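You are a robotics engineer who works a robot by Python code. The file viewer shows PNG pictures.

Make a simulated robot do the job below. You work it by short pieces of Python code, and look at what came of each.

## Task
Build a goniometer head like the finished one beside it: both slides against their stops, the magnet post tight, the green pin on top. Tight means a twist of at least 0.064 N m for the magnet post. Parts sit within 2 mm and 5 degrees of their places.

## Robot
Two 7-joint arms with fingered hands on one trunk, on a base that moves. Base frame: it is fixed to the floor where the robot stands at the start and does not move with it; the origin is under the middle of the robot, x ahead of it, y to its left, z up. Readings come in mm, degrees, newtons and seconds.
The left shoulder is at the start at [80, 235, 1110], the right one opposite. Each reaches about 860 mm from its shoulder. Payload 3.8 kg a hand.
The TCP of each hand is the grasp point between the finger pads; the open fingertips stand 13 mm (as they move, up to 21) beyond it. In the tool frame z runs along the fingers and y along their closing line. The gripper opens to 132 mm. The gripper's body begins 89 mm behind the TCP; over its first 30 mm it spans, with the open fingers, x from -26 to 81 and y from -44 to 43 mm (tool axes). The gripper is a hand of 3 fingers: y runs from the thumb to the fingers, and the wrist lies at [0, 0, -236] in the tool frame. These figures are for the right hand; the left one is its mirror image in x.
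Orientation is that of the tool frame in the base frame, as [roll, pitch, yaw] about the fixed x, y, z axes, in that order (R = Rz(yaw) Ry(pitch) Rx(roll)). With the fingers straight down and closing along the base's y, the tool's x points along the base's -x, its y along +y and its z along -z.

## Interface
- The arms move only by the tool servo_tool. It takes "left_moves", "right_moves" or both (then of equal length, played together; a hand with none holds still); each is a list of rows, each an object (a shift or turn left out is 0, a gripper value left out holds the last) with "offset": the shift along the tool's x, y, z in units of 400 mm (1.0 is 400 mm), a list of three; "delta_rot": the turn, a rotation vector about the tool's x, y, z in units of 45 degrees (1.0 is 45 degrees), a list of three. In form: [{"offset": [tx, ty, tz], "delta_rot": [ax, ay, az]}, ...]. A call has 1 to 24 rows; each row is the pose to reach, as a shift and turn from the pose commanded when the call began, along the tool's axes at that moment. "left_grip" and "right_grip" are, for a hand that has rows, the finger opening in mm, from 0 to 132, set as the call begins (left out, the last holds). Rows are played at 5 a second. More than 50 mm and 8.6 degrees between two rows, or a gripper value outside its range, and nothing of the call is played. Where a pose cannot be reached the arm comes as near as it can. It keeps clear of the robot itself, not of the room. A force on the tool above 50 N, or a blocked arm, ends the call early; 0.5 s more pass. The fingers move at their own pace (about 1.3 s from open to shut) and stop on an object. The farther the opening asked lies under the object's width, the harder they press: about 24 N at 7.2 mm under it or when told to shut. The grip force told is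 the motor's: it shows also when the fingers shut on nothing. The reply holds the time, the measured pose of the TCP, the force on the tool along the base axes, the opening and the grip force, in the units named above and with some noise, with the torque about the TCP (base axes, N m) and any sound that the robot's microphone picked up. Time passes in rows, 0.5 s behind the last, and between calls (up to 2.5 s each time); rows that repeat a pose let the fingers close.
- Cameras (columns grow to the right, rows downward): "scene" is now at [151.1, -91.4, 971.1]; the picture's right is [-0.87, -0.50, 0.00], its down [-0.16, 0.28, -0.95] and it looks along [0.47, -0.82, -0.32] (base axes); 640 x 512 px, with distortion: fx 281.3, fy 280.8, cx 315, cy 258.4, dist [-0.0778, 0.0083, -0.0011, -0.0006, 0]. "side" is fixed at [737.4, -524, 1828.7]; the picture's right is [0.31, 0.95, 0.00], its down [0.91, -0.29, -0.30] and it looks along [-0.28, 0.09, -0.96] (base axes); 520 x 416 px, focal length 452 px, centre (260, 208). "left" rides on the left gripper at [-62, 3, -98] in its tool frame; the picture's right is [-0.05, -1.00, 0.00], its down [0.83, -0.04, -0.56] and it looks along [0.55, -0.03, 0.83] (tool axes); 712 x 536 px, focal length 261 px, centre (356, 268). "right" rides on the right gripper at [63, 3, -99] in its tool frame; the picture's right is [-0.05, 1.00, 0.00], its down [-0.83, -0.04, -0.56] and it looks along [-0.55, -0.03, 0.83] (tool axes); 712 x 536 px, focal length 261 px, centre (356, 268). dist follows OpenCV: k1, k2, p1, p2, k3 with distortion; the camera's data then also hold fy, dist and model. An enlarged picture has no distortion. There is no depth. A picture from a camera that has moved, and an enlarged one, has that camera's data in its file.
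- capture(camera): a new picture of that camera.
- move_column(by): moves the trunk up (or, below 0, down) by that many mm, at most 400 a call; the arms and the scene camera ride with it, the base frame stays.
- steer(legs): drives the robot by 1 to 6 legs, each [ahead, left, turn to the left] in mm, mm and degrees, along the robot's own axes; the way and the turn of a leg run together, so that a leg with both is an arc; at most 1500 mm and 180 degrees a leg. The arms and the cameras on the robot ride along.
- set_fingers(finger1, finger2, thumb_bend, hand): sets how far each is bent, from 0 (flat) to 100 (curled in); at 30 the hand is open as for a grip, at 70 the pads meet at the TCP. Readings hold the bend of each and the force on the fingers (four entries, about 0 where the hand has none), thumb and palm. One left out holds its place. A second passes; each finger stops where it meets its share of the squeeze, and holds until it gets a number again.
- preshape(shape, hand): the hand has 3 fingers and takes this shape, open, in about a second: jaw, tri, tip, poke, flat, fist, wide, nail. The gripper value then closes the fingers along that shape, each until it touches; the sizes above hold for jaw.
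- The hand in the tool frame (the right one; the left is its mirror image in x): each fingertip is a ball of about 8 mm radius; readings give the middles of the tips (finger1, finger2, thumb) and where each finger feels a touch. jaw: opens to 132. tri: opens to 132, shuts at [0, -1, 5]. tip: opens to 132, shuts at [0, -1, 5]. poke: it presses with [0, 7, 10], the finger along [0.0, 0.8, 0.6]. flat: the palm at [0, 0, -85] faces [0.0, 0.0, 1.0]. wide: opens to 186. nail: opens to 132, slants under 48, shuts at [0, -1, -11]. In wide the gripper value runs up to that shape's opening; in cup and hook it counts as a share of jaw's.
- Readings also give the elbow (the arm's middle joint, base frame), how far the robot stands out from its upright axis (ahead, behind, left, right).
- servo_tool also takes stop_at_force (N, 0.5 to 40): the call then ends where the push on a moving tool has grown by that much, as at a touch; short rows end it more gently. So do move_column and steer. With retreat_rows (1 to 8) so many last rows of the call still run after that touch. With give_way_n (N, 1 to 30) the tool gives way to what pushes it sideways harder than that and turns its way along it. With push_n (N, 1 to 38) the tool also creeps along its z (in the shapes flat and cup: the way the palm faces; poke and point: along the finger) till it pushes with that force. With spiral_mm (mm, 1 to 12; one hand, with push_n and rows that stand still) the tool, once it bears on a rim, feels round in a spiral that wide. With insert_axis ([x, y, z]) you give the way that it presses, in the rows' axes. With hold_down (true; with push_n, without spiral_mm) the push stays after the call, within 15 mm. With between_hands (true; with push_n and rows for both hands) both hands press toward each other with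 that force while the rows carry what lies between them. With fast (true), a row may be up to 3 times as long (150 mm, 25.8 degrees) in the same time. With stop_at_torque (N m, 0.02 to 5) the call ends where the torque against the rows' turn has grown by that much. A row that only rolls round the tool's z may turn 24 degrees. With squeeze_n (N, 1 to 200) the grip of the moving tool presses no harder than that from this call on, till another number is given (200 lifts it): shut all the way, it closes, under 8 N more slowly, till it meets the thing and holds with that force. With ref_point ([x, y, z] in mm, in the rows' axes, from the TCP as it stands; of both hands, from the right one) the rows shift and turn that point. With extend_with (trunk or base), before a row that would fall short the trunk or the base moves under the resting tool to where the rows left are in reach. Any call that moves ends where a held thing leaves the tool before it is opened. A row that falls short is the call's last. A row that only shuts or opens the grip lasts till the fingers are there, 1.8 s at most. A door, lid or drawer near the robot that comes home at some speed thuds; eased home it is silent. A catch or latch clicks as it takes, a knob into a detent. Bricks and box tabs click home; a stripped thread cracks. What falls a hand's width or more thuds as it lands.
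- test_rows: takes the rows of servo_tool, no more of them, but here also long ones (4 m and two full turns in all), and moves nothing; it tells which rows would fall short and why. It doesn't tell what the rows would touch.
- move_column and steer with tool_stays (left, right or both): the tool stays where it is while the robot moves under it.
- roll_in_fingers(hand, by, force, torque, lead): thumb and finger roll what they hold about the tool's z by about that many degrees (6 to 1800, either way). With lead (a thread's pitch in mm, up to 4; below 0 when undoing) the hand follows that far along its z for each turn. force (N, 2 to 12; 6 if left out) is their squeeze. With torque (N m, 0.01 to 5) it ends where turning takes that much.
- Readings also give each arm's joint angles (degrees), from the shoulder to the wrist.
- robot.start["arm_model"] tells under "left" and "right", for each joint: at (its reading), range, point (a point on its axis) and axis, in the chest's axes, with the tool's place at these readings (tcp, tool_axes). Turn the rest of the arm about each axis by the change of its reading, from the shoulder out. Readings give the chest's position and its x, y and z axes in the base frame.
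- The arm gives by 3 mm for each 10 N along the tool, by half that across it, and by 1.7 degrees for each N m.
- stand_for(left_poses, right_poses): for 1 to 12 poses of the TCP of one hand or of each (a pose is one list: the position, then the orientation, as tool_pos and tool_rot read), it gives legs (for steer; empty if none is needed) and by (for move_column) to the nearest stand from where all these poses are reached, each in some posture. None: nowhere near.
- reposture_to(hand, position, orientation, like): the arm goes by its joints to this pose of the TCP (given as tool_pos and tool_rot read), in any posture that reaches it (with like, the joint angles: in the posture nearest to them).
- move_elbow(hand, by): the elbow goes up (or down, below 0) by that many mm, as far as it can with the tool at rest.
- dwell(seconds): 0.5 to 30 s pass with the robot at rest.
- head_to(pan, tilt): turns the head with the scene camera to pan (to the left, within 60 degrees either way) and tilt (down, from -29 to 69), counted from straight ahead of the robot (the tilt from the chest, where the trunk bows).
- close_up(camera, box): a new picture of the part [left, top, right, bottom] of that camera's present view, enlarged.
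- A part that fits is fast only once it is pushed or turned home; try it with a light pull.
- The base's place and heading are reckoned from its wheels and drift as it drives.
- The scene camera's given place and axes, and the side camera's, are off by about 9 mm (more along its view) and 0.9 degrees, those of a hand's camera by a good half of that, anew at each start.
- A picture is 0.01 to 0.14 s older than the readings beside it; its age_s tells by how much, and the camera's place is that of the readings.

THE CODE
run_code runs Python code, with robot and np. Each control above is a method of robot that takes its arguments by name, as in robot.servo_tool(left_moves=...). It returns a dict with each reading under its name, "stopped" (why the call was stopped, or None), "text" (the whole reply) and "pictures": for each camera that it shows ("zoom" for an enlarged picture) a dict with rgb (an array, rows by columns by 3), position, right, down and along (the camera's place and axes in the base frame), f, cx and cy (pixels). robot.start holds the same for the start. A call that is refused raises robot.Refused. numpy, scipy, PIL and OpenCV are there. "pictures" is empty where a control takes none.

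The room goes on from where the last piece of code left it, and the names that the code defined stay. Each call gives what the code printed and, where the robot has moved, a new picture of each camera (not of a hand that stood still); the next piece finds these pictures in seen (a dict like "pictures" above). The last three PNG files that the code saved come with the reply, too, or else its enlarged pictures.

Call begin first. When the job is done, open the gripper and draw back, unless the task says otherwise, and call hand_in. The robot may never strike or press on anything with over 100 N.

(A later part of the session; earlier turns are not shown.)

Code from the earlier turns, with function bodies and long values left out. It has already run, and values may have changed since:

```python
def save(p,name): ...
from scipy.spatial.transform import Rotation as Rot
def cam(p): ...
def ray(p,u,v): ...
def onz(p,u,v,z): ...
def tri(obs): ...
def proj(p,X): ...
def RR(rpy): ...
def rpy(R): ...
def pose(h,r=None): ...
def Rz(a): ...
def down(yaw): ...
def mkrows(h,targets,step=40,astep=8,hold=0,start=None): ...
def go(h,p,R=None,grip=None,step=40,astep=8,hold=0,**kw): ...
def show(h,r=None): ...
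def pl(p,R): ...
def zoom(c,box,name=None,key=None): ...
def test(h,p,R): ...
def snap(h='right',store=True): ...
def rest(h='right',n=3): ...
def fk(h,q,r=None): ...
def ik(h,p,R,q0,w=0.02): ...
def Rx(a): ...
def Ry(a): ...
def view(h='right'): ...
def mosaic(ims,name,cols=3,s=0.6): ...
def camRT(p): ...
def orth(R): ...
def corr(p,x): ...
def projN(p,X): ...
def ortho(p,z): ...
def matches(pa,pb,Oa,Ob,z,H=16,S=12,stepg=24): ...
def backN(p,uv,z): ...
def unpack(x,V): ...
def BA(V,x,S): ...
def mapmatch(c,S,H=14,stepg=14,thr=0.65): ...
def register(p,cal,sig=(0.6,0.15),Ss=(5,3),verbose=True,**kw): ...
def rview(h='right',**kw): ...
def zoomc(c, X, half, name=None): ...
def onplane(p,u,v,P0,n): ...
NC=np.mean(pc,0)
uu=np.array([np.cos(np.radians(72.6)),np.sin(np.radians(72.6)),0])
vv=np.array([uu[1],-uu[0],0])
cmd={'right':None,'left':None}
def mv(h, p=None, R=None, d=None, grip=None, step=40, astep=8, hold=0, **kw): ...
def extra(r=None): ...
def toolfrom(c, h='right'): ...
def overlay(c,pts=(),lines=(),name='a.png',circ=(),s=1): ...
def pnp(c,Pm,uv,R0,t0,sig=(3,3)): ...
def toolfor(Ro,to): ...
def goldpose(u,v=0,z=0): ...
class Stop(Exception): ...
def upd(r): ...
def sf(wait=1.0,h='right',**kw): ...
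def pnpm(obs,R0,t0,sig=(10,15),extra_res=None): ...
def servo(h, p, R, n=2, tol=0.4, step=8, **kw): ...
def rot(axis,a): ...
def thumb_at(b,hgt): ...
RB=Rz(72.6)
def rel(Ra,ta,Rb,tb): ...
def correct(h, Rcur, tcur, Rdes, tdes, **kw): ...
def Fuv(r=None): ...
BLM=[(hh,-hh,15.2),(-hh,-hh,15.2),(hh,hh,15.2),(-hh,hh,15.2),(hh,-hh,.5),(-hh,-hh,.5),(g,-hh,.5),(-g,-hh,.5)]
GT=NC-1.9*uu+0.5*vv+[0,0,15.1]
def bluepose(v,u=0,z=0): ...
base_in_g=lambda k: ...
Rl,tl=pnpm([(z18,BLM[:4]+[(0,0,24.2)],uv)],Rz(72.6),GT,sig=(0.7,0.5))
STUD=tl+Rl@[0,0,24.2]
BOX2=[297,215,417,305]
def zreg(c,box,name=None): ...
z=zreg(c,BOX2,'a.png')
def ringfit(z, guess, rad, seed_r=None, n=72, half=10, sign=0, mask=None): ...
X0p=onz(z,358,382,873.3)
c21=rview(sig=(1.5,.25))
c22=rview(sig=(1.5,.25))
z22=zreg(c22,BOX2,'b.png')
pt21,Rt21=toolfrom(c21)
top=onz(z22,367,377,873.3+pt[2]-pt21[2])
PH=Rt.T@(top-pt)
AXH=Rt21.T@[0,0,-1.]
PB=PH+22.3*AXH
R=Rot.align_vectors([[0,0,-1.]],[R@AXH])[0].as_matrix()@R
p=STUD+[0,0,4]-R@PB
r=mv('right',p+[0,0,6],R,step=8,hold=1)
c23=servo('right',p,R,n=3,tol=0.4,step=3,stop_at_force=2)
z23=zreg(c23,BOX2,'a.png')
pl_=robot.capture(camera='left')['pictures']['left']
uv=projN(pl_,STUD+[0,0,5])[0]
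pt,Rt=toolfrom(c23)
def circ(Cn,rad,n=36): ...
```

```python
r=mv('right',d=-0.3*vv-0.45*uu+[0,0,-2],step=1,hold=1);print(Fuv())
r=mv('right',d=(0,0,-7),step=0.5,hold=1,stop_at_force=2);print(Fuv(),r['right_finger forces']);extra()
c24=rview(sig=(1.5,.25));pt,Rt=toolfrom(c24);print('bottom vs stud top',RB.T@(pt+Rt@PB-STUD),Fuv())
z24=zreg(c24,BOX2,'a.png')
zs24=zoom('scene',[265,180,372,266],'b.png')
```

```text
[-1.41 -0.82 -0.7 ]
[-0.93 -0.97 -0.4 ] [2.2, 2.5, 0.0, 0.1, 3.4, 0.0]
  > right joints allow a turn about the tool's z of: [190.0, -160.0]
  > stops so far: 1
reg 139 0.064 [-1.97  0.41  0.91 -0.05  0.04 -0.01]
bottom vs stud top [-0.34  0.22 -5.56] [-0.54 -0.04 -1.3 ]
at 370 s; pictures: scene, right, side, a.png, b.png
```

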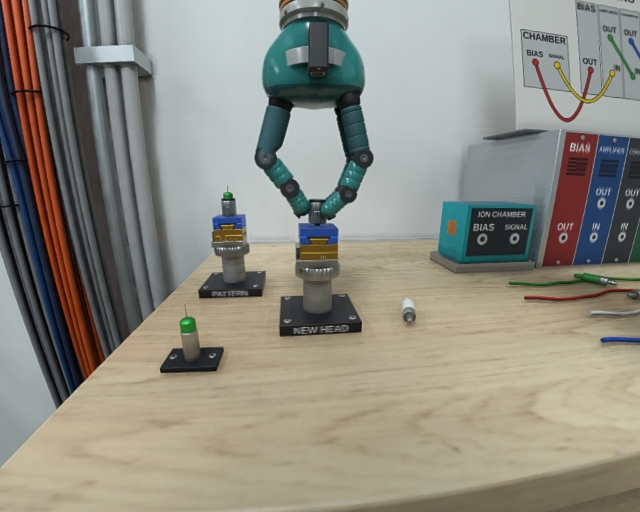

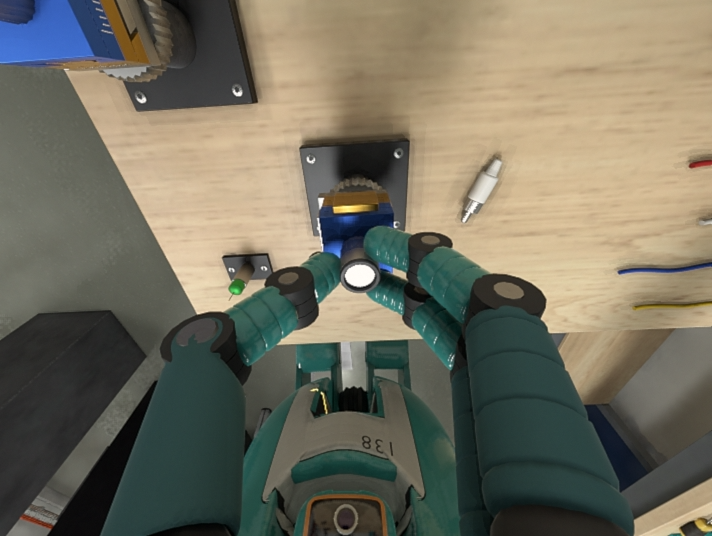

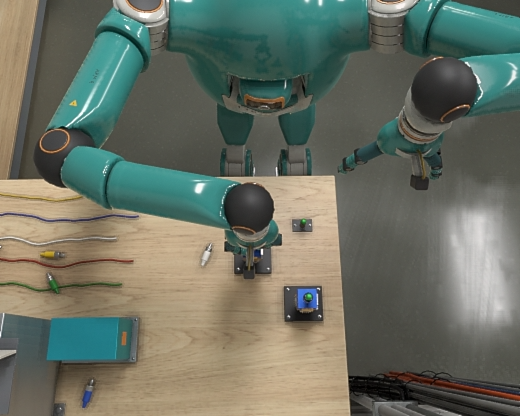

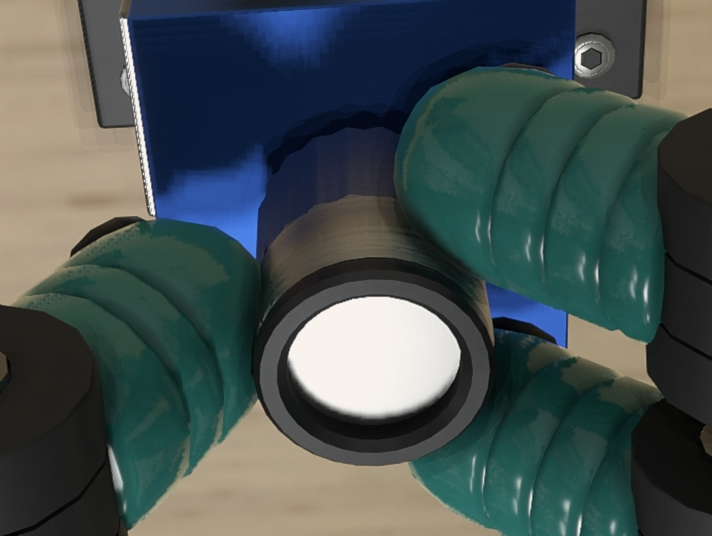

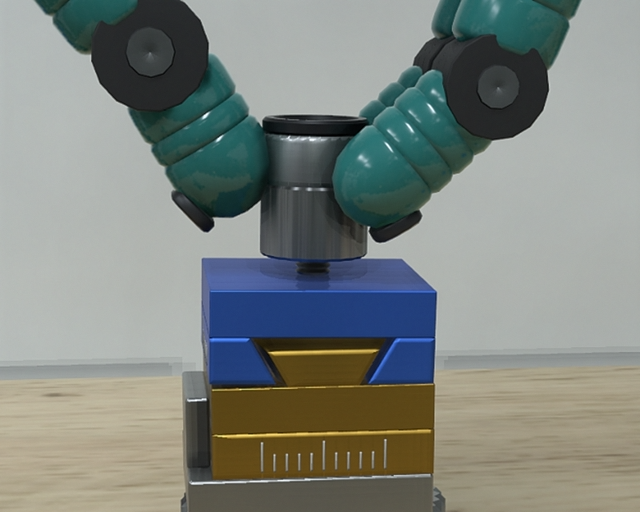

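```python
r=mv('right',d=(0,0,-3.5),step=0.3,hold=1,stop_at_force=2);print(Fuv(),r['right_finger forces']);extra()
c24=rview(sig=(1.5,.25));pt,Rt=toolfrom(c24);print('bottom vs stud top',RB.T@(pt+Rt@PB-STUD),Fuv())
z24=zreg(c24,BOX2,'a.png')
SB=[265,180,372,266]
zs24=zoom('scene',SB,'b.png')
T=np.array([robot.dwell(seconds=0.5)['right_torque'] for i in range(8)]);print(T.mean(0),T.std(0))
T=np.array([robot.dwell(seconds=2)['right_torque'] for i in range(4)]);print(T.mean(0),T.std(0))
```

```text
STOPPED: stopped in row 8 (right hand): the force on the tool changed by as much as was asked; the commanded pose now lies on the row's line, as far along as the tool got
[ 0.58 -0.5   0.4 ] [1.8, 2.1, 0.1, 0.0, 3.2, 0.0]
  > right joints allow a turn about the tool's z of: [190.0, -160.0]
  > stops so far: 1
  > stopped in row 8 (right hand): the force on the tool changed by as much as was asked; the commanded pose now lies on the row's line, as far along as the tool got
reg 144 0.067 [-0.13  0.93 -0.35 -0.04 -0.02 -0.02]
bottom vs stud top [-0.08  0.31 -6.17] [0.91 0.24 1.1 ]
[-0.01  0.    0.01] [0.02 0.02 0.02]
[-0.03 -0.01  0.  ] [0.01 0.02 0.02]
at 385 s; pictures: scene, side, a.png, b.png
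```

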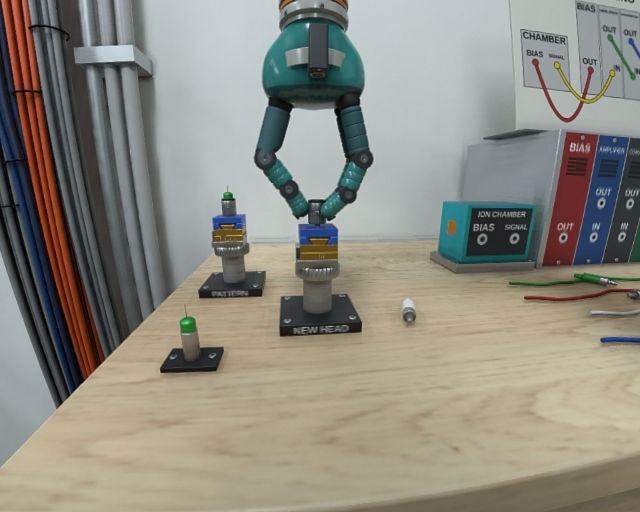

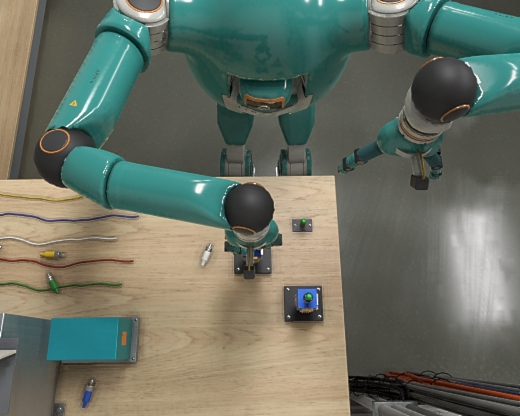

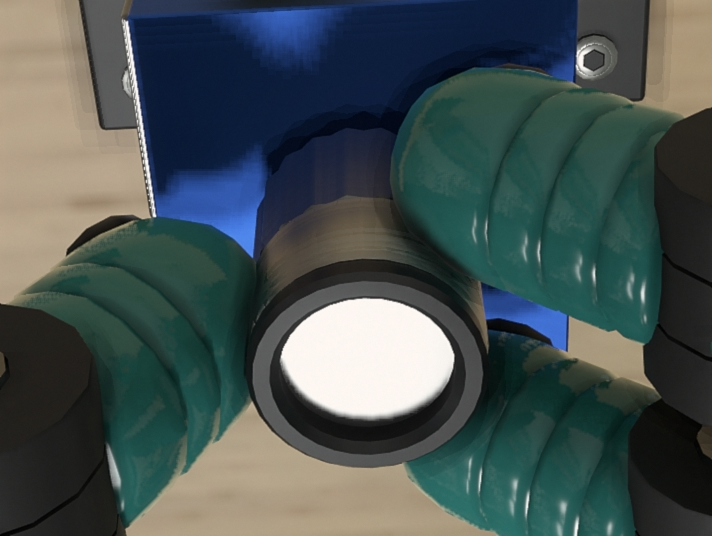

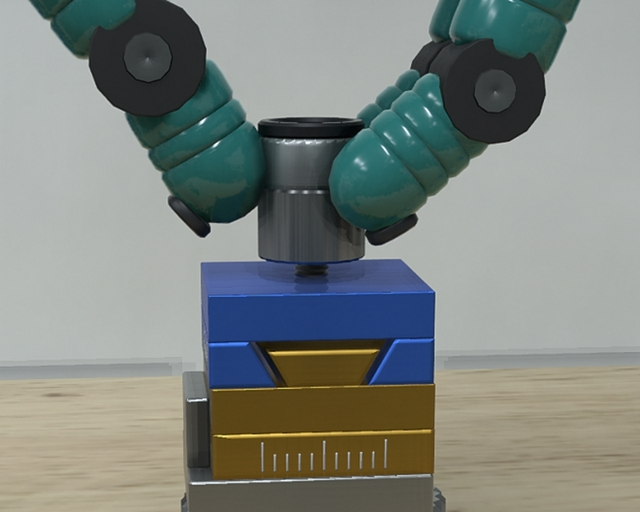

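```python
AXT=np.array([0.1,3.1,7.0])   # post axis point in tool frame
def turn(ang,dz=0,astep=8,hold=0,grip=None,**kw):
    # ang>0: clockwise from above, about the vertical through the post axis
    if cmd['right'] is None: cmd['right']=pose('right')
    p0,R0=cmd['right'];A=p0+R0@AXT;n=int(np.ceil(abs(ang)/astep))
    def at(f):
        R=Rz(-ang*f)@R0;return A+[0,0,dz*f]-R@AXT,R
    tg=[at(i/n) for i in range(1,n+1)]
    rows=mkrows('right',tg,astep=8.5,hold=hold,start=cmd['right'])
    Rm0=pose('right')[1]
    if grip is not None: kw['right_grip']=grip
    r=upd(robot.servo_tool(right_moves=rows,**kw))
    d=-np.degrees(np.arctan2(*(pose('right')[1]@Rm0.T)[[1,0],0]))
    d=(d-ang/2+180)%360-180+ang/2
    cmd['right']=at(d/ang) if (r['stopped'] or 'out of reach' in r['text']) else tg[-1]
    print('turned',round(d,1),'F',Fuv(),'T',r['right_torque'],'z',r['right_tool_pos'][2],'ff',r['right_finger forces'],'q7',r['right_joint angles'][6])
    return r
def check(name=None):
    c=rview(sig=(1.5,.25),verbose=False);pt,Rt=toolfrom(c);e=RB.T@(pt+Rt@np.r_[AXT[:2],PB[2]]-STUD)
    print('axis err (u,-v,z)',e,'tilt',np.degrees(Rt[:2,2]));return c,e
r=turn(90,dz=-0.3,stop_at_torque=0.06,push_n=2);extra();c,e=check()
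ims=[zoom('scene',SB)['rgb']]
if not r['stopped']:
    r=turn(85,dz=-0.3,stop_at_torque=0.06,push_n=2);extra();c,e=check()
    ims.append(zoom('scene',SB)['rgb'])
mosaic(ims,'a.png',2,1)
```

```text
turned 89.7 F [0.38 0.2  0.4 ] T [-0.02, 0.01, 0.02] z 969.8 ff [2.4, 2.1, 0.0, 0.0, 3.3, 0.1] q7 76.1
  > right joints allow a turn about the tool's z of: [100.0, -250.0]
  > stops so far: 1
axis err (u,-v,z) [ 0.11 -0.01 -7.01] tilt [ 0.36 -0.01]
turned 85.3 F [-0.65 -1.06  0.9 ] T [0.01, 0.02, 0.05] z 969.7 ff [2.2, 1.8, 0.0, 0.0, 3.3, 0.1] q7 160.7
  > right joints allow a turn about the tool's z of: [10.0, -330.0]
  > stops so far: 1
axis err (u,-v,z) [ 0.57 -0.01 -7.66] tilt [ 0.2  -0.21]
at 391 s; pictures: scene, right, side, a.png
```

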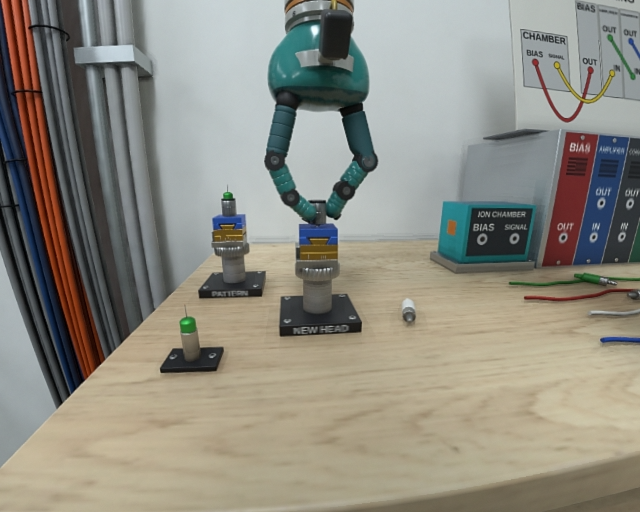

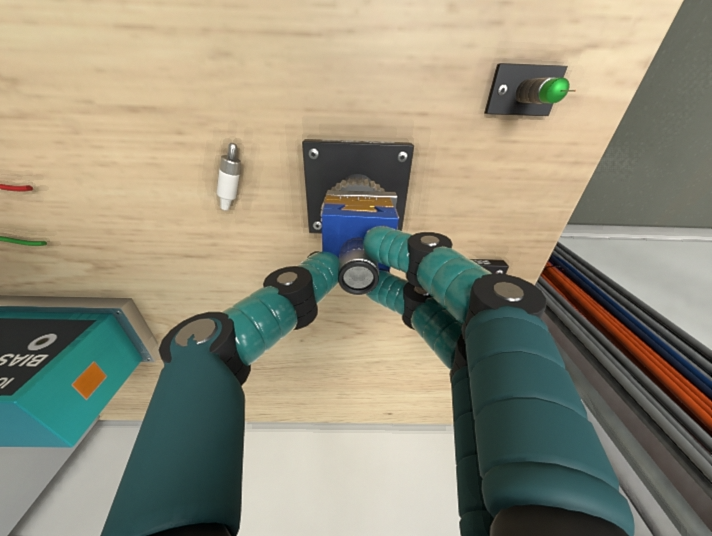

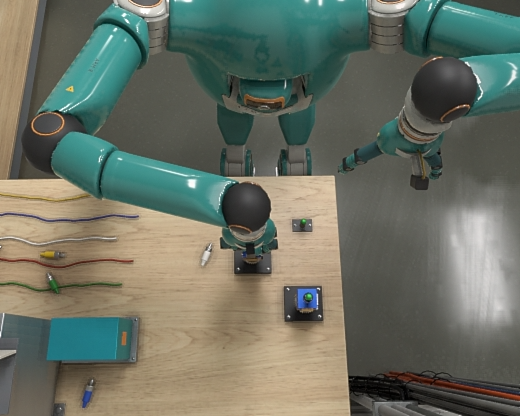

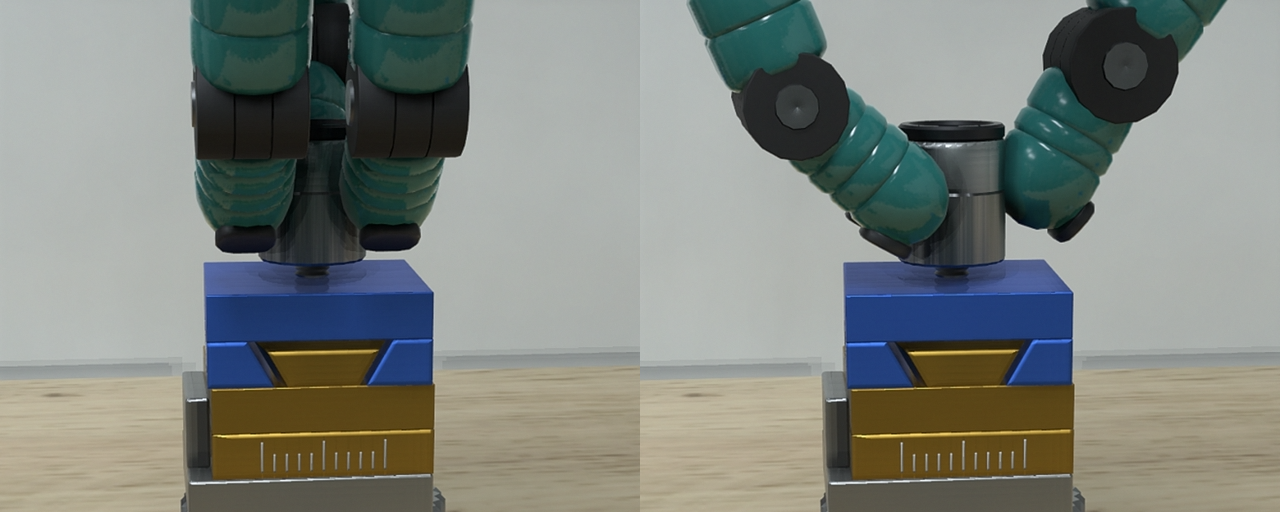

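```python
def regrip(back,zrel,ask=9.5,sq=7):
    mv('right',d=(0,0,0),grip=24,hold=4)
    rem=back
    while rem>0.1:
        a=min(rem,180);turn(-a);rem-=a
    for i in range(2):
        c,e=check();d=RB@(np.array([0.2,-0.2,zrel])-e)
        if np.abs(d).max()<0.4: break
        mv('right',d=d,hold=1)
    mv('right',d=(0,0,0),grip=15,hold=3)
    r=mv('right',d=(0,0,0),grip=ask,hold=6,squeeze_n=sq);print('grip',r['right_finger_force'],r['right_finger forces'],r['right_fingertips'],Fuv())
def stroke(total,tq=0.06,part=105):
    done=0
    while done<total-0.1:
        a=min(part,total-done);r=turn(a,dz=-a/360,stop_at_torque=tq);done+=a
        if r['stopped']: extra();return r
    return r
regrip(315,-6.5)
ims=[zoom('scene',SB)['rgb']]
r=stroke(315);check()
ims.append(zoom('scene',SB)['rgb'])
mosaic(ims,'a.png',2,1)
```

```text
turned -179.9 F [-0.38 -0.2  -0.1 ] T [-0.01, 0.02, 0.02] z 967.3 ff [0.0, 0.1, 0.0, 0.0, 0.0, 0.0] q7 -17.5
turned -135.0 F [ 0.05 -0.85 -0.5 ] T [-0.01, -0.02, 0.02] z 969.0 ff [0.1, 0.0, 0.1, 0.1, 0.0, 0.0] q7 -151.6
axis err (u,-v,z) [ 0.49 -0.05 -7.81] tilt [ 0.1  -0.47]
axis err (u,-v,z) [ 0.49 -0.06 -6.75] tilt [ 0.1  -0.47]
grip 4.5 [1.5, 1.4, 0.0, 0.0, 2.6, 0.0] [[11.3, 13.5, 4.8], [-12.4, 12.5, 5.2], [0.5, -13.9, 4.3]] [ 0.72  0.3  -0.1 ]
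turned 105.1 F [-0.85 -0.05  0.3 ] T [-0.05, 0.0, -0.01] z 969.7 ff [1.9, 1.8, 0.0, 0.0, 2.4, 0.1] q7 -46.7
turned 105.0 F [-0.56 -0.77 -0.2 ] T [0.01, 0.02, 0.01] z 969.3 ff [2.7, 2.0, 0.1, 0.0, 2.1, 0.0] q7 56.9
turned 105.0 F [-0.08 -0.92 -0.4 ] T [0.01, 0.0, 0.04] z 969.5 ff [1.8, 1.6, 0.0, 0.0, 2.0, 0.0] q7 161.2
axis err (u,-v,z) [ 0.55  0.18 -7.63] tilt [ 0.49 -0.05]
at 417 s; pictures: scene, side, a.png
```

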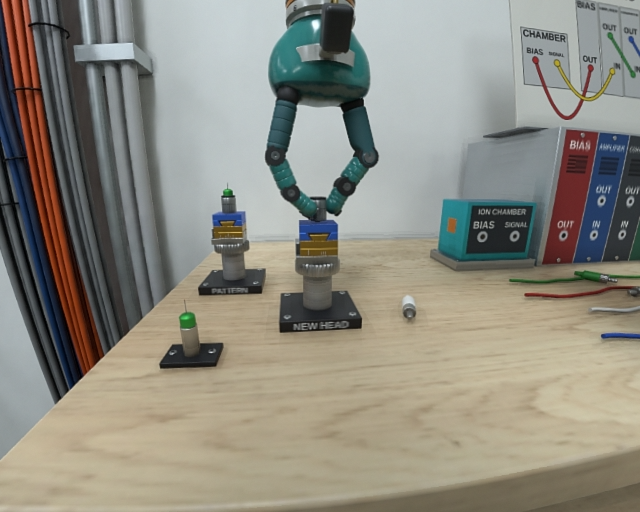

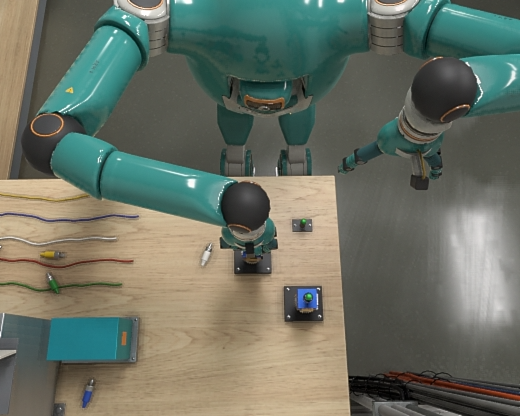

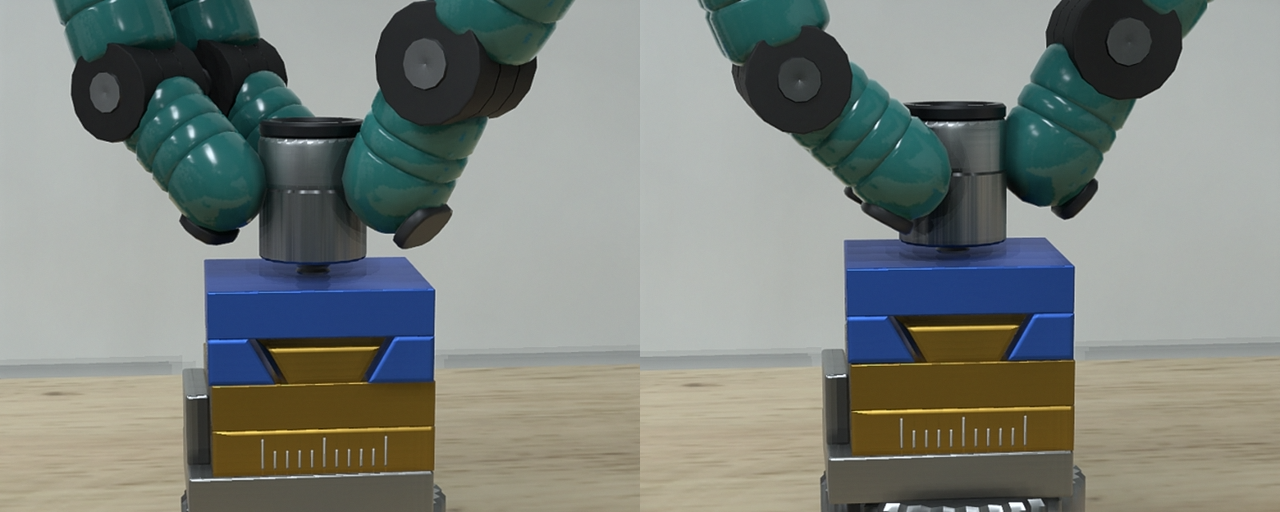

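```python
regrip(315,-7.3,ask=9)
ims=[zoom('scene',SB)['rgb']]
r=stroke(315);check()
ims.append(zoom('scene',SB)['rgb'])
mosaic(ims,'a.png',2,1)
```

```text
turned -179.8 F [-0.07  0.44  0.1 ] T [-0.02, -0.01, 0.01] z 968.9 ff [0.1, 0.0, 0.0, 0.1, 0.0, 0.0] q7 -17.3
turned -135.4 F [ 0.09  0.29 -0.1 ] T [0.03, 0.02, -0.02] z 968.7 ff [0.0, 0.1, 0.0, 0.1, 0.0, 0.0] q7 -151.8
axis err (u,-v,z) [ 0.39 -0.78 -8.18] tilt [ 0.28 -0.26]
axis err (u,-v,z) [ 0.55  0.22 -7.03] tilt [ 0.28 -0.25]
grip 6.0 [2.7, 1.9, 0.0, 0.1, 4.1, 0.0] [[11.9, 11.1, 5.0], [-11.4, 13.3, 4.8], [0.1, -14.4, 3.2]] [0.69 0.52 0.2 ]
turned 105.1 F [-0.2   0.69  0.1 ] T [-0.03, 0.01, 0.0] z 970.0 ff [3.8, 2.6, 0.1, 0.0, 4.9, 0.0] q7 -46.9
turned 105.0 F [-1.19 -0.46  0.  ] T [0.03, -0.03, 0.01] z 969.4 ff [4.2, 3.2, 0.0, 0.1, 5.0, 0.0] q7 56.7
turned 105.0 F [-0.49 -0.89 -0.1 ] T [0.03, -0.01, 0.06] z 967.7 ff [4.4, 3.0, 0.0, 0.0, 5.0, 0.1] q7 161.1
axis err (u,-v,z) [-0.52  0.89 -8.65] tilt [ 0.29 -0.32]
at 444 s; pictures: scene, side, a.png
```

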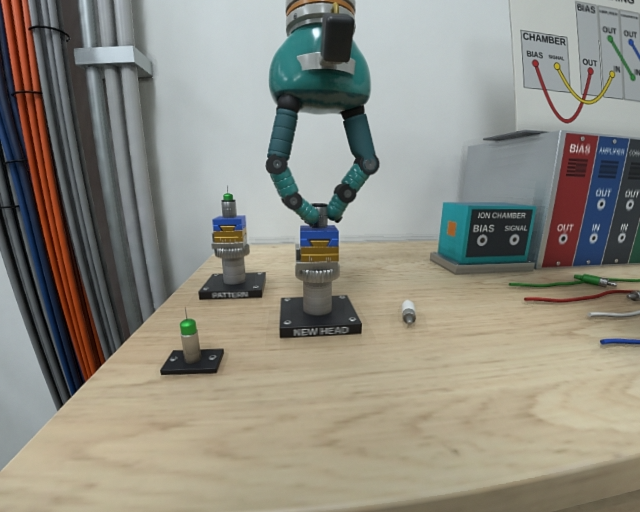

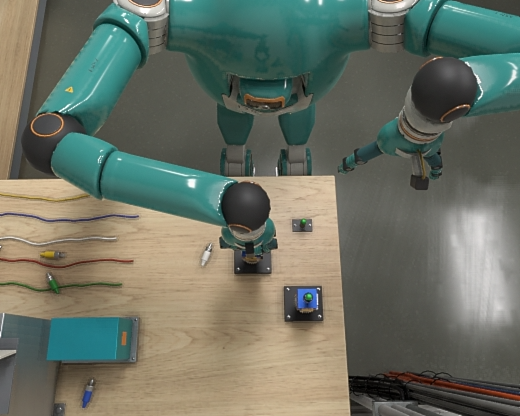

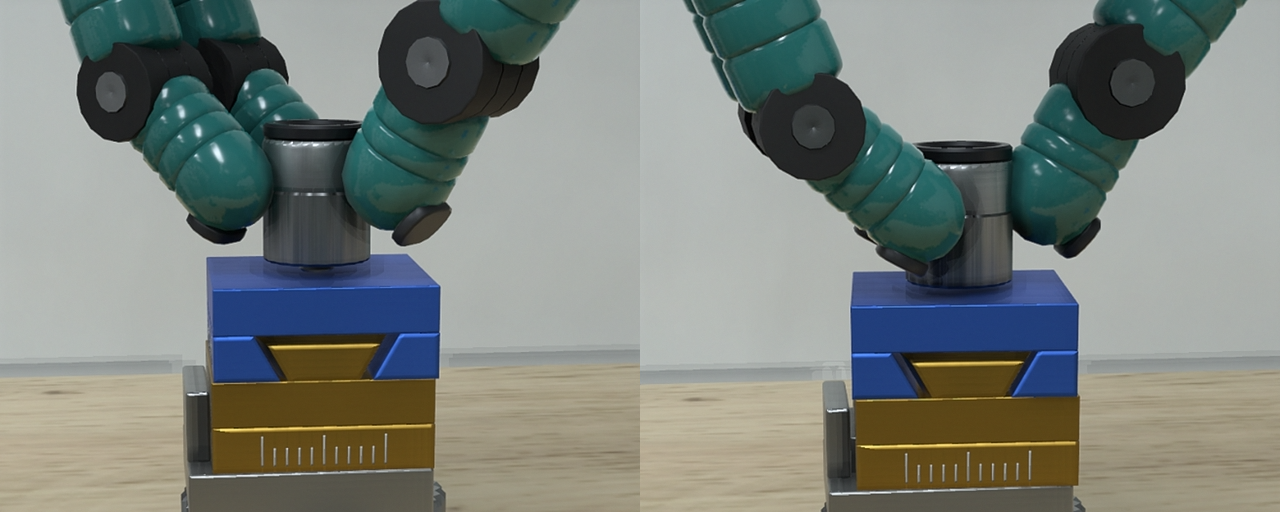

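```python
def regrip(back,zrel,ask=9.5,sq=7,bias=(0.2,-0.2)):
    mv('right',d=(0,0,0),grip=24,hold=4)
    rem=back
    while rem>0.1:
        a=min(rem,180);turn(-a);rem-=a
    for i in range(3):
        c,e=check();d=RB@(np.array([bias[0],bias[1],zrel])-e)
        if np.abs(d).max()<0.4: break
        mv('right',d=d*0.8,hold=1)
    mv('right',d=(0,0,0),grip=15,hold=3)
    r=mv('right',d=(0,0,0),grip=ask,hold=6,squeeze_n=sq);print('grip',r['right_finger_force'],r['right_finger forces'],r['right_fingertips'],Fuv())
def meanT(n=12):
    L=[robot.dwell(seconds=0.5) for i in range(n)];upd(L[-1])
    T=np.array([r['right_torque'] for r in L]);F=np.array([r['right_wrist_force'] for r in L]).mean(0)
    off=pose('right')[1]@AXT/1000
    Tz=T[:,2].mean()-np.cross(off,F)[2]
    print('Tz %.3f +- %.3f (raw %.3f)'%(Tz,T[:,2].std(ddof=1)/np.sqrt(n),T[:,2].mean()),'F',RB.T@F,L[-1]['right_finger forces']);return Tz
regrip(315,-8.0,ask=9,bias=(0.5,-0.6))
T0=meanT(10)
ims=[zoom('scene',SB)['rgb']]
tot=0
while tot<314:
    r=turn(63,dz=-63/360,astep=4,stop_at_torque=0.05);tot+=63
    if r['stopped']: extra();break
check();meanT(10)
ims.append(zoom('scene',SB)['rgb'])
mosaic(ims,'a.png',2,1)
```

```text
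turned -179.8 F [-0.18 -0.57  0.1 ] T [-0.01, -0.03, 0.01] z 968.9 ff [0.0, 0.1, 0.0, 0.0, 0.0, 0.0] q7 -17.4
turned -134.9 F [ 0.01 -0.32 -0.5 ] T [-0.01, -0.01, 0.02] z 968.9 ff [0.0, 0.0, 0.0, 0.0, 0.1, 0.0] q7 -151.3
axis err (u,-v,z) [ 0.21  0.43 -8.16] tilt [ 0.24 -0.18]
axis err (u,-v,z) [ 0.23 -0.56 -8.09] tilt [ 0.25 -0.17]
grip 6.2 [2.1, 1.8, 0.0, 0.0, 3.6, 0.0] [[12.4, 12.7, 5.2], [-11.9, 11.7, 5.6], [-0.1, -13.9, 4.5]] [-0.52  0.69 -0.5 ]
Tz 0.006 +- 0.005 (raw 0.006) F [-0.4   0.16 -0.07] [2.5, 1.8, 0.1, 0.1, 4.3, 0.0]
turned 62.7 F [-0.37 -0.51 -0.1 ] T [0.0, 0.02, -0.01] z 969.1 ff [2.7, 2.2, 0.0, 0.1, 5.6, 0.0] q7 -88.7
turned 63.1 F [-1.37  0.64  1.  ] T [0.01, -0.01, 0.02] z 969.0 ff [2.4, 2.3, 0.0, 0.0, 2.5, 0.0] q7 -26.2
turned 63.1 F [-1.04  0.01  1.1 ] T [0.01, -0.02, 0.02] z 968.4 ff [3.0, 3.2, 0.0, 0.0, 3.8, 0.0] q7 36.0
turned 62.7 F [-0.83 -1.31  0.8 ] T [0.0, -0.03, 0.04] z 968.9 ff [2.1, 1.5, 0.0, 0.1, 1.1, 0.1] q7 98.1
turned 63.1 F [ 0.58 -0.81  0.6 ] T [-0.04, 0.03, 0.03] z 968.2 ff [5.0, 3.1, 0.1, 0.1, 4.4, 0.0] q7 160.9
axis err (u,-v,z) [ 0.46  0.47 -9.23] tilt [ 0.42 -0.19]
Tz 0.036 +- 0.006 (raw 0.040) F [-0.08  1.25  0.29] [2.9, 2.4, 0.0, 0.0, 3.2, 0.0]
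at 489 s; pictures: scene, side, a.png
```

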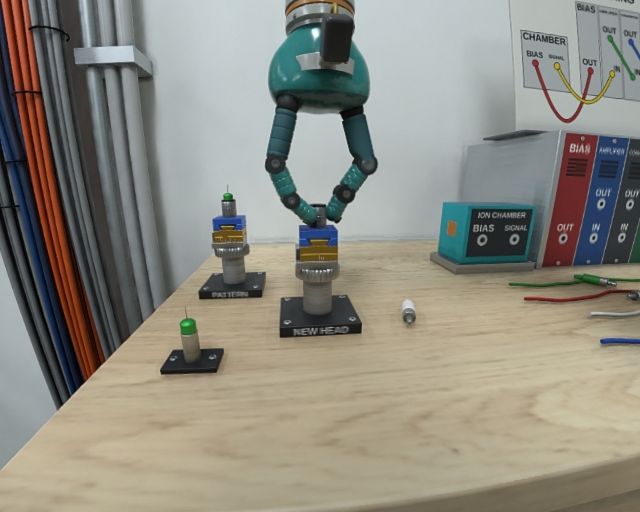

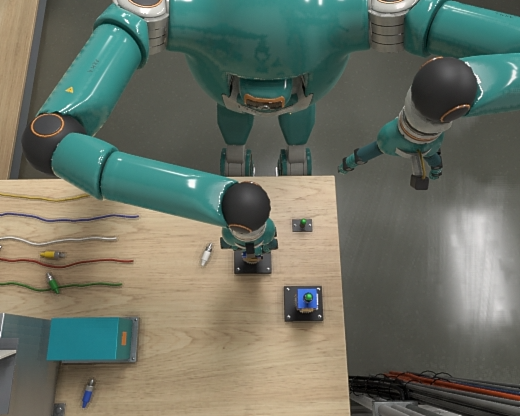

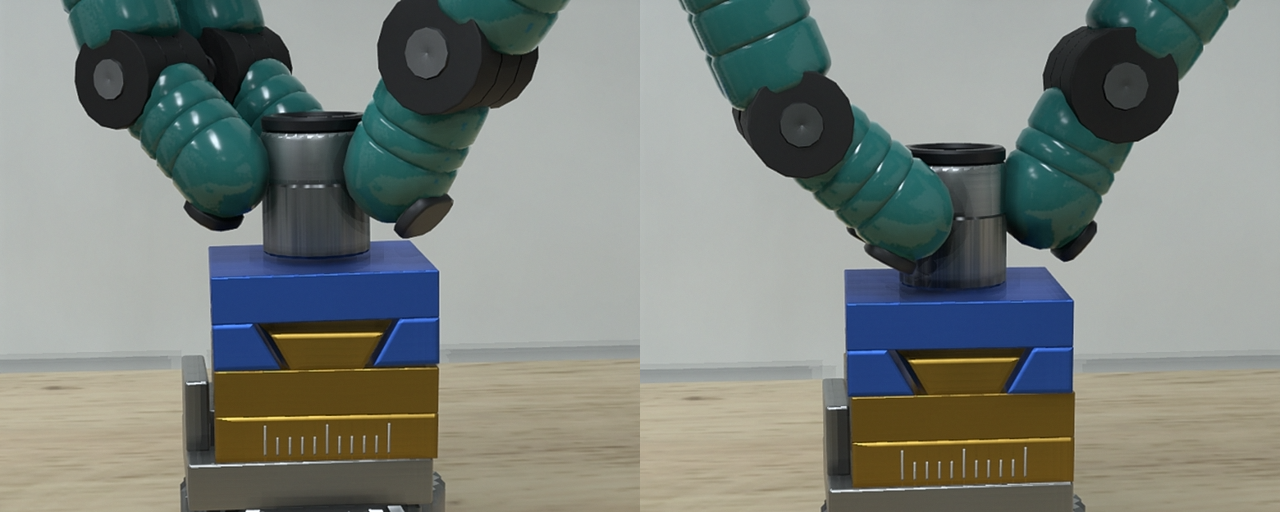

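```python
regrip(200,-8.3,ask=7,sq=13,bias=(0.4,-0.5))
T0=meanT(16)
ims=[zoom('right',BOX2)['rgb']]
tot=0;hist=[]
for i in range(6):
    r=turn(4,dz=-0.01,astep=1.5,hold=1,stop_at_torque=0.1);tot+=4
    t=meanT(10);hist.append((tot,round(t,3)));extra() if r['stopped'] else None
    if t>0.075 or r['stopped']: break
print(hist)
ims.append(zoom('right',BOX2)['rgb'])
mosaic(ims,'a.png',2,0.9)
zoom('scene',SB,'b.png');
```

```text
turned -179.9 F [ 0.   0.  -0.6] T [-0.01, -0.01, -0.02] z 967.9 ff [0.0, 0.1, 0.1, 0.0, 0.1, 0.0] q7 -17.4
turned -20.0 F [ 0.73 -0.33  0.6 ] T [0.02, 0.01, -0.02] z 966.6 ff [0.1, 0.0, 0.0, 0.0, 0.1, 0.1] q7 -37.3
axis err (u,-v,z) [ 0.66 -1.63 -9.7 ] tilt [-0.09  0.11]
axis err (u,-v,z) [ 0.07 -0.3  -8.32] tilt [-0.07  0.11]
grip 13.0 [4.9, 5.1, 0.1, 0.1, 9.8, 0.1] [[11.7, 12.2, 4.0], [-11.6, 13.2, 4.1], [0.4, -11.8, 4.1]] [-0.02  0.95  0.4 ]
Tz 0.001 +- 0.006 (raw 0.001) F [-0.06  0.03 -0.05] [5.3, 5.4, 0.0, 0.0, 9.8, 0.0]
turned 3.7 F [ 0.2  -0.38 -0.4 ] T [0.0, 0.04, 0.01] z 968.3 ff [5.6, 5.1, 0.0, 0.0, 9.6, 0.0] q7 -33.2
Tz 0.009 +- 0.008 (raw 0.009) F [ 0.11 -0.11 -0.06] [5.7, 5.1, 0.1, 0.1, 9.7, 0.0]
turned 4.0 F [-1.68  0.   -0.9 ] T [0.01, -0.01, 0.08] z 968.1 ff [7.0, 5.5, 0.0, 0.1, 9.1, 0.1] q7 -29.2
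Tz 0.057 +- 0.008 (raw 0.055) F [-2.56 -0.03 -0.2 ] [7.1, 5.9, 0.1, 0.0, 8.8, 0.1]
turned 3.9 F [-0.3   0.72  0.6 ] T [-0.03, 0.03, 0.07] z 968.3 ff [6.9, 5.7, 0.1, 0.0, 9.5, 0.0] q7 -25.4
Tz 0.073 +- 0.007 (raw 0.072) F [-0.36  0.12 -0.23] [7.0, 5.8, 0.0, 0.1, 9.8, 0.0]
turned 4.3 F [-1.84  0.16  0.3 ] T [-0.01, 0.01, 0.06] z 967.7 ff [7.7, 6.4, 0.0, 0.0, 9.7, 0.0] q7 -21.3
Tz 0.086 +- 0.007 (raw 0.084) F [-2.28  0.21  0.15] [7.9, 6.5, 0.1, 0.1, 9.4, 0.0]
[(4, np.float64(0.009)), (8, np.float64(0.057)), (12, np.float64(0.073)), (16, np.float64(0.086))]
at 535 s; pictures: scene, right, side, a.png, b.png
```

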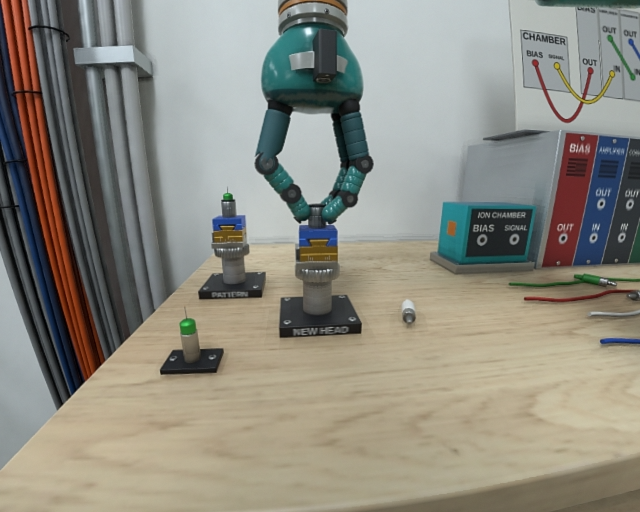

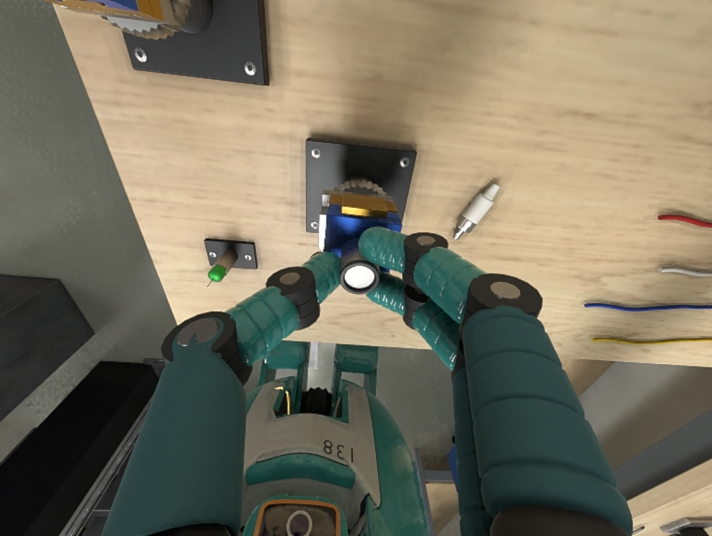

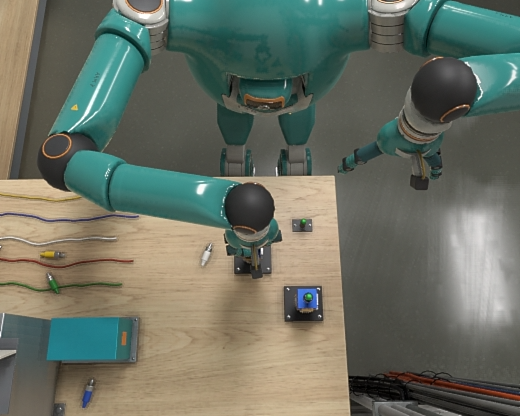

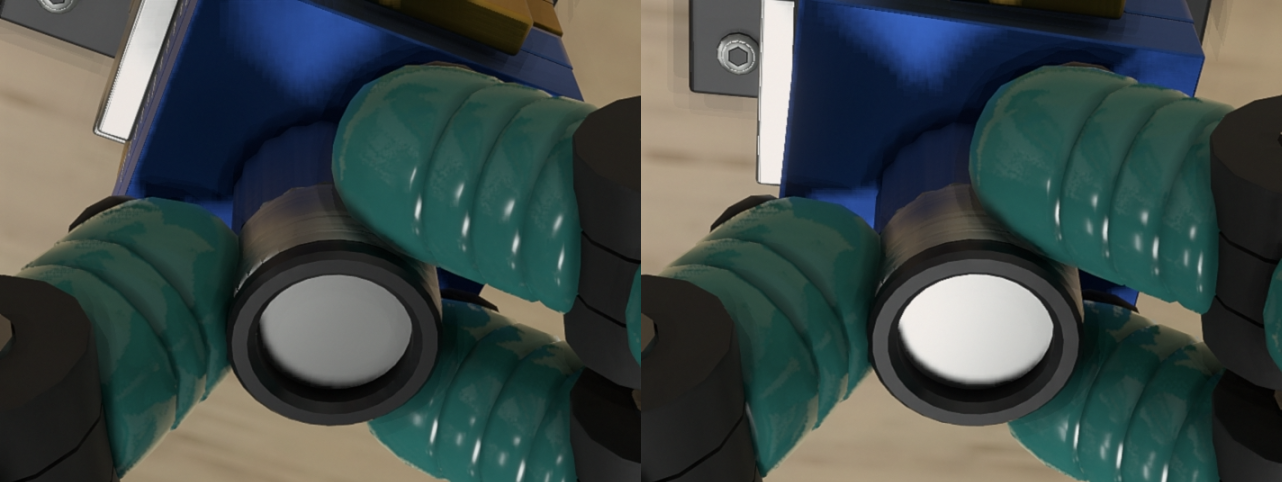

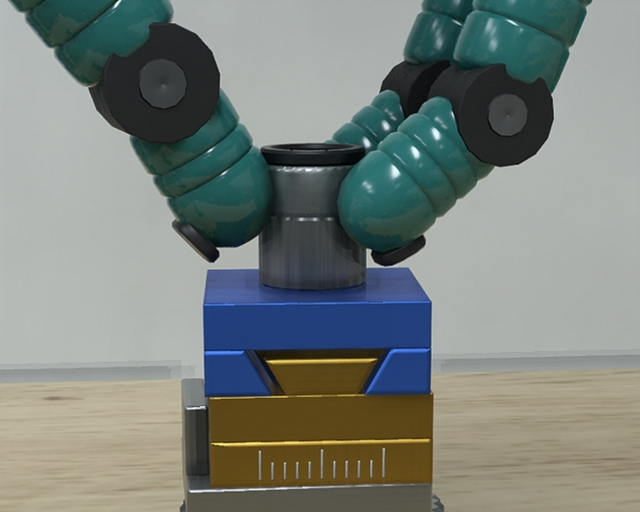

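```python
show('right')
r=turn(4,dz=-0.01,astep=1.5,hold=1,stop_at_torque=0.05);extra()
t=meanT(20)
r=mv('right',d=(0,0,0),grip=30,hold=5);print(r['right_opening'],r['right_finger forces'])
t0=meanT(12);print('net twist',round(t-t0,3))
r=mv('right',d=(0,0,45),step=8,hold=1)
c25=rview(sig=(1.5,.25));z25=zoomc(c25,STUD+[0,0,0],62,'a.png')
zoom('scene',[265,190,372,276],'b.png')
zoom('scene',[140,295,247,381],'c.png');
```

```text
right pos [535.0, -473.7, 967.7] rot [-180.0, 0.0, -8.3] F [-0.6, -2.3, 1.1] T [-0.01, 0.0, 0.08] open 11.2 gf 13.1 q [114.9, 44.6, -69.1, 96.7, -81.0, 96.2, -21.3]
turned 4.2 F [ 0.01 -2.31  0.  ] T [0.0, -0.04, 0.06] z 967.7 ff [7.6, 6.0, 0.0, 0.1, 10.7, 0.0] q7 -17.2
  > right joints allow a turn about the tool's z of: [190.0, -150.0]
  > stops so far: 1
Tz 0.089 +- 0.005 (raw 0.087) F [-0.03  0.49 -0.18] [7.6, 5.8, 0.0, 0.1, 10.8, 0.0]
28.5 [0.1, 0.0, 0.0, 0.0, 0.0, 0.1]
Tz -0.006 +- 0.004 (raw -0.007) F [0.34 0.19 0.18] [0.0, 0.0, 0.0, 0.0, 0.0, 0.0]
net twist 0.095
reg 190 0.063 [-1.36 -0.05 -0.43 -0.16  0.06 -0.07]
at 556 s; pictures: scene, right, side, a.png, b.png, c.png
```

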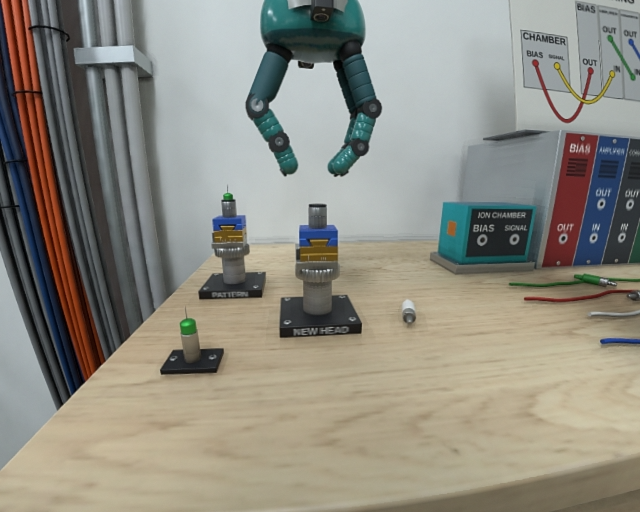

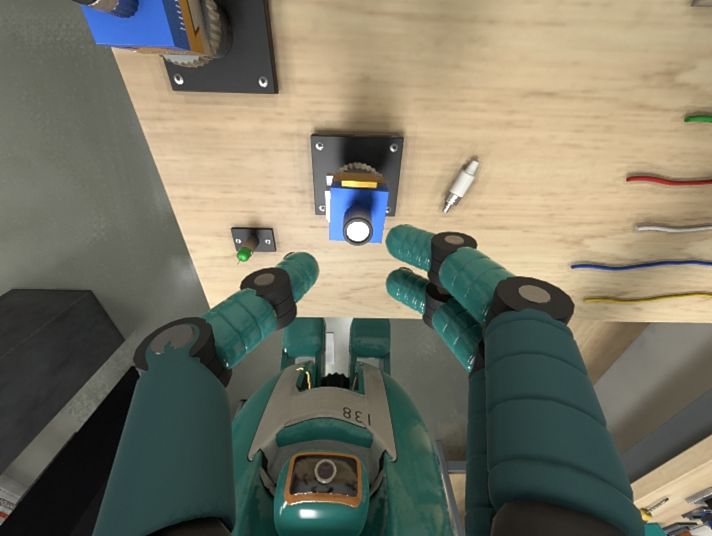

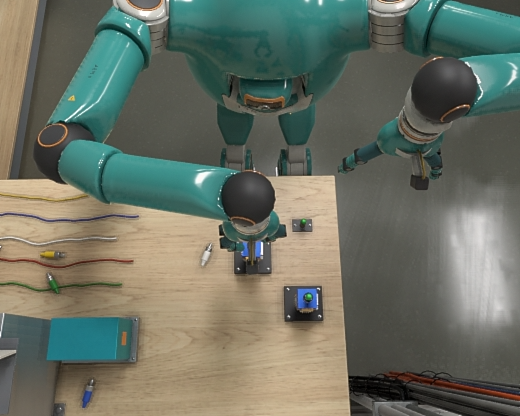

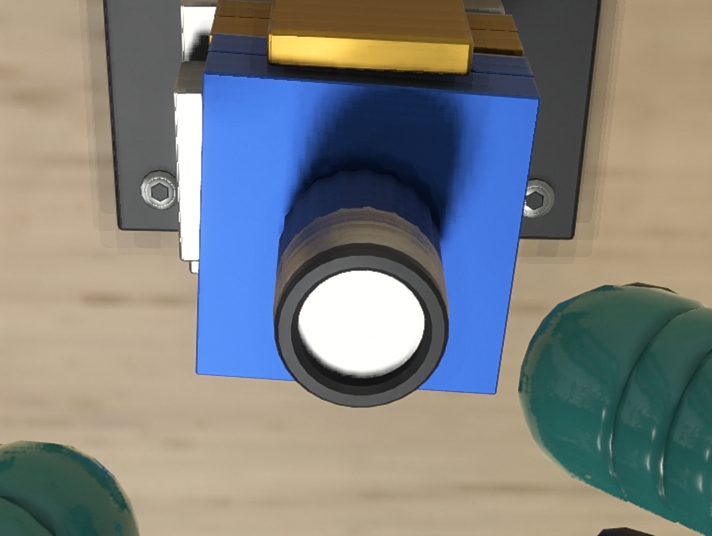

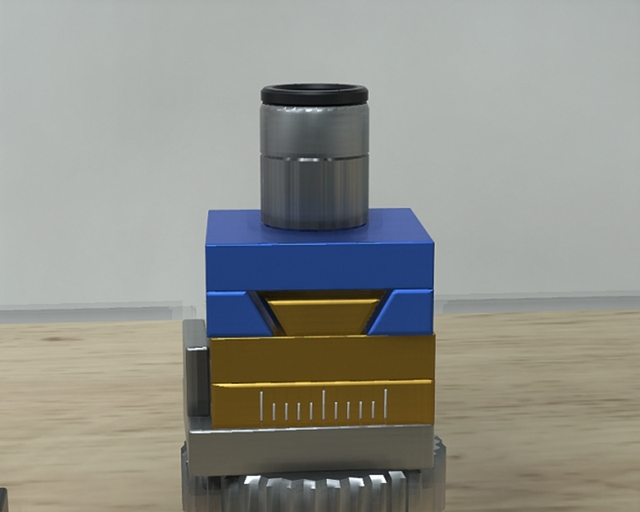

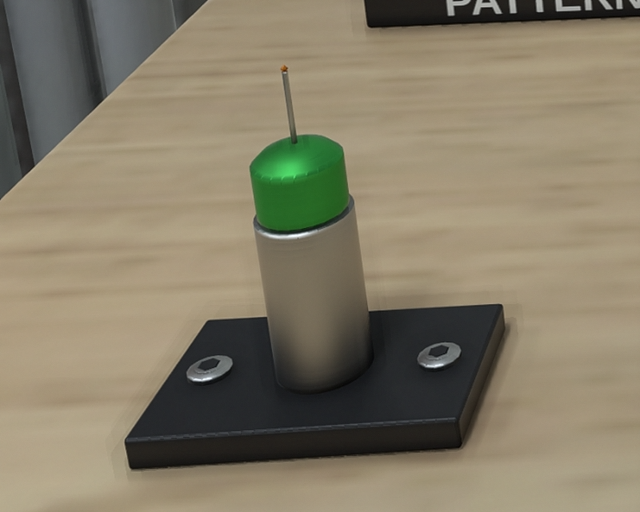

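```python
Rl,tl=pnpm([(z25,BLM[:4],[(204,73),(539,98),(196,373),(496,394)])],Rz(72.6),GT,sig=(0.7,0.5));print('blue',rel(RB,NC,Rl,tl))
Rg,tg=pnpm([(z25,[(-21.5,-10.6,27.2),(-21.5,10.6,27.2),(-18.1,-10.6,27.2),(-18.1,10.6,27.2)],[(269,35),(472,44),(270,65),(470,73)])],Rz(162.6),GT-[0,0,15.1],sig=(0.7,0.3));print('gold',rel(RB,NC,Rg,tg))
print('post top',onz(z25,361,327,tl[2]+15.1+22.3))
cmd['left']=None
mv('left',d=120*uu-30*vv);show('left')
mv('right',(505,-380,1015),down(120),grip=40)
mv('right',(505,-352,945),down(120),step=15,hold=1);show('right')
c26=rview(sig=(1.5,.25));z26=zoomc(c26,(504,-349,890),60,'a.png')
mv('right',(503,-349,945),down(20),hold=1);show('right')
c27=rview(sig=(1.5,.25));z27=zoomc(c27,(504,-349,890),60,'b.png')
```

```text
pnp rms px 0.55 dx [-0.5  -0.51 -0.02 -0.09  0.   -2.65]
blue (array([-2.54, -0.18, 15.08]), array([-0.03,  0.09, -2.65]))
pnp rms px 1.39 dx [-0.35 -1.08  0.22  0.01 -0.04 -0.17]
gold (array([-3.04, -0.49,  0.22]), array([-0.02,  0.03, 89.83]))
post top [ 533.54 -475.6   973.4 ]
left pos [521.8, -101.5, 1121.0] rot [-179.9, 0.0, 162.1] F [-0.1, 0.4, -0.8] T [-0.03, 0.0, -0.01] open 131.9 gf 0.2 q [119.3, 100.6, -56.1, 118.0, -55.5, 112.5, -35.7]
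right pos [503.4, -353.2, 943.1] rot [-179.9, -0.2, -60.1] F [0.1, -0.4, -0.4] T [0.01, 0.0, -0.01] open 38.1 gf 0.1 q [121.7, 29.7, -76.3, 96.5, -79.5, 88.5, 45.3]
reg 82 0.241 [ 0.01  0.6  -1.13 -0.01  0.13 -0.07]
right pos [503.9, -349.4, 942.8] rot [-179.6, 0.3, -160.2] F [-0.8, 0.1, 0.0] T [-0.01, -0.03, -0.02] open 38.1 gf 0.0 q [126.4, 30.1, -82.2, 96.3, -75.6, 83.4, 144.6]
reg 95 0.138 [ 1.01 -1.25  0.11  0.19  0.04 -0.01]
at 564 s; pictures: scene, right, left, side, a.png, b.png
```

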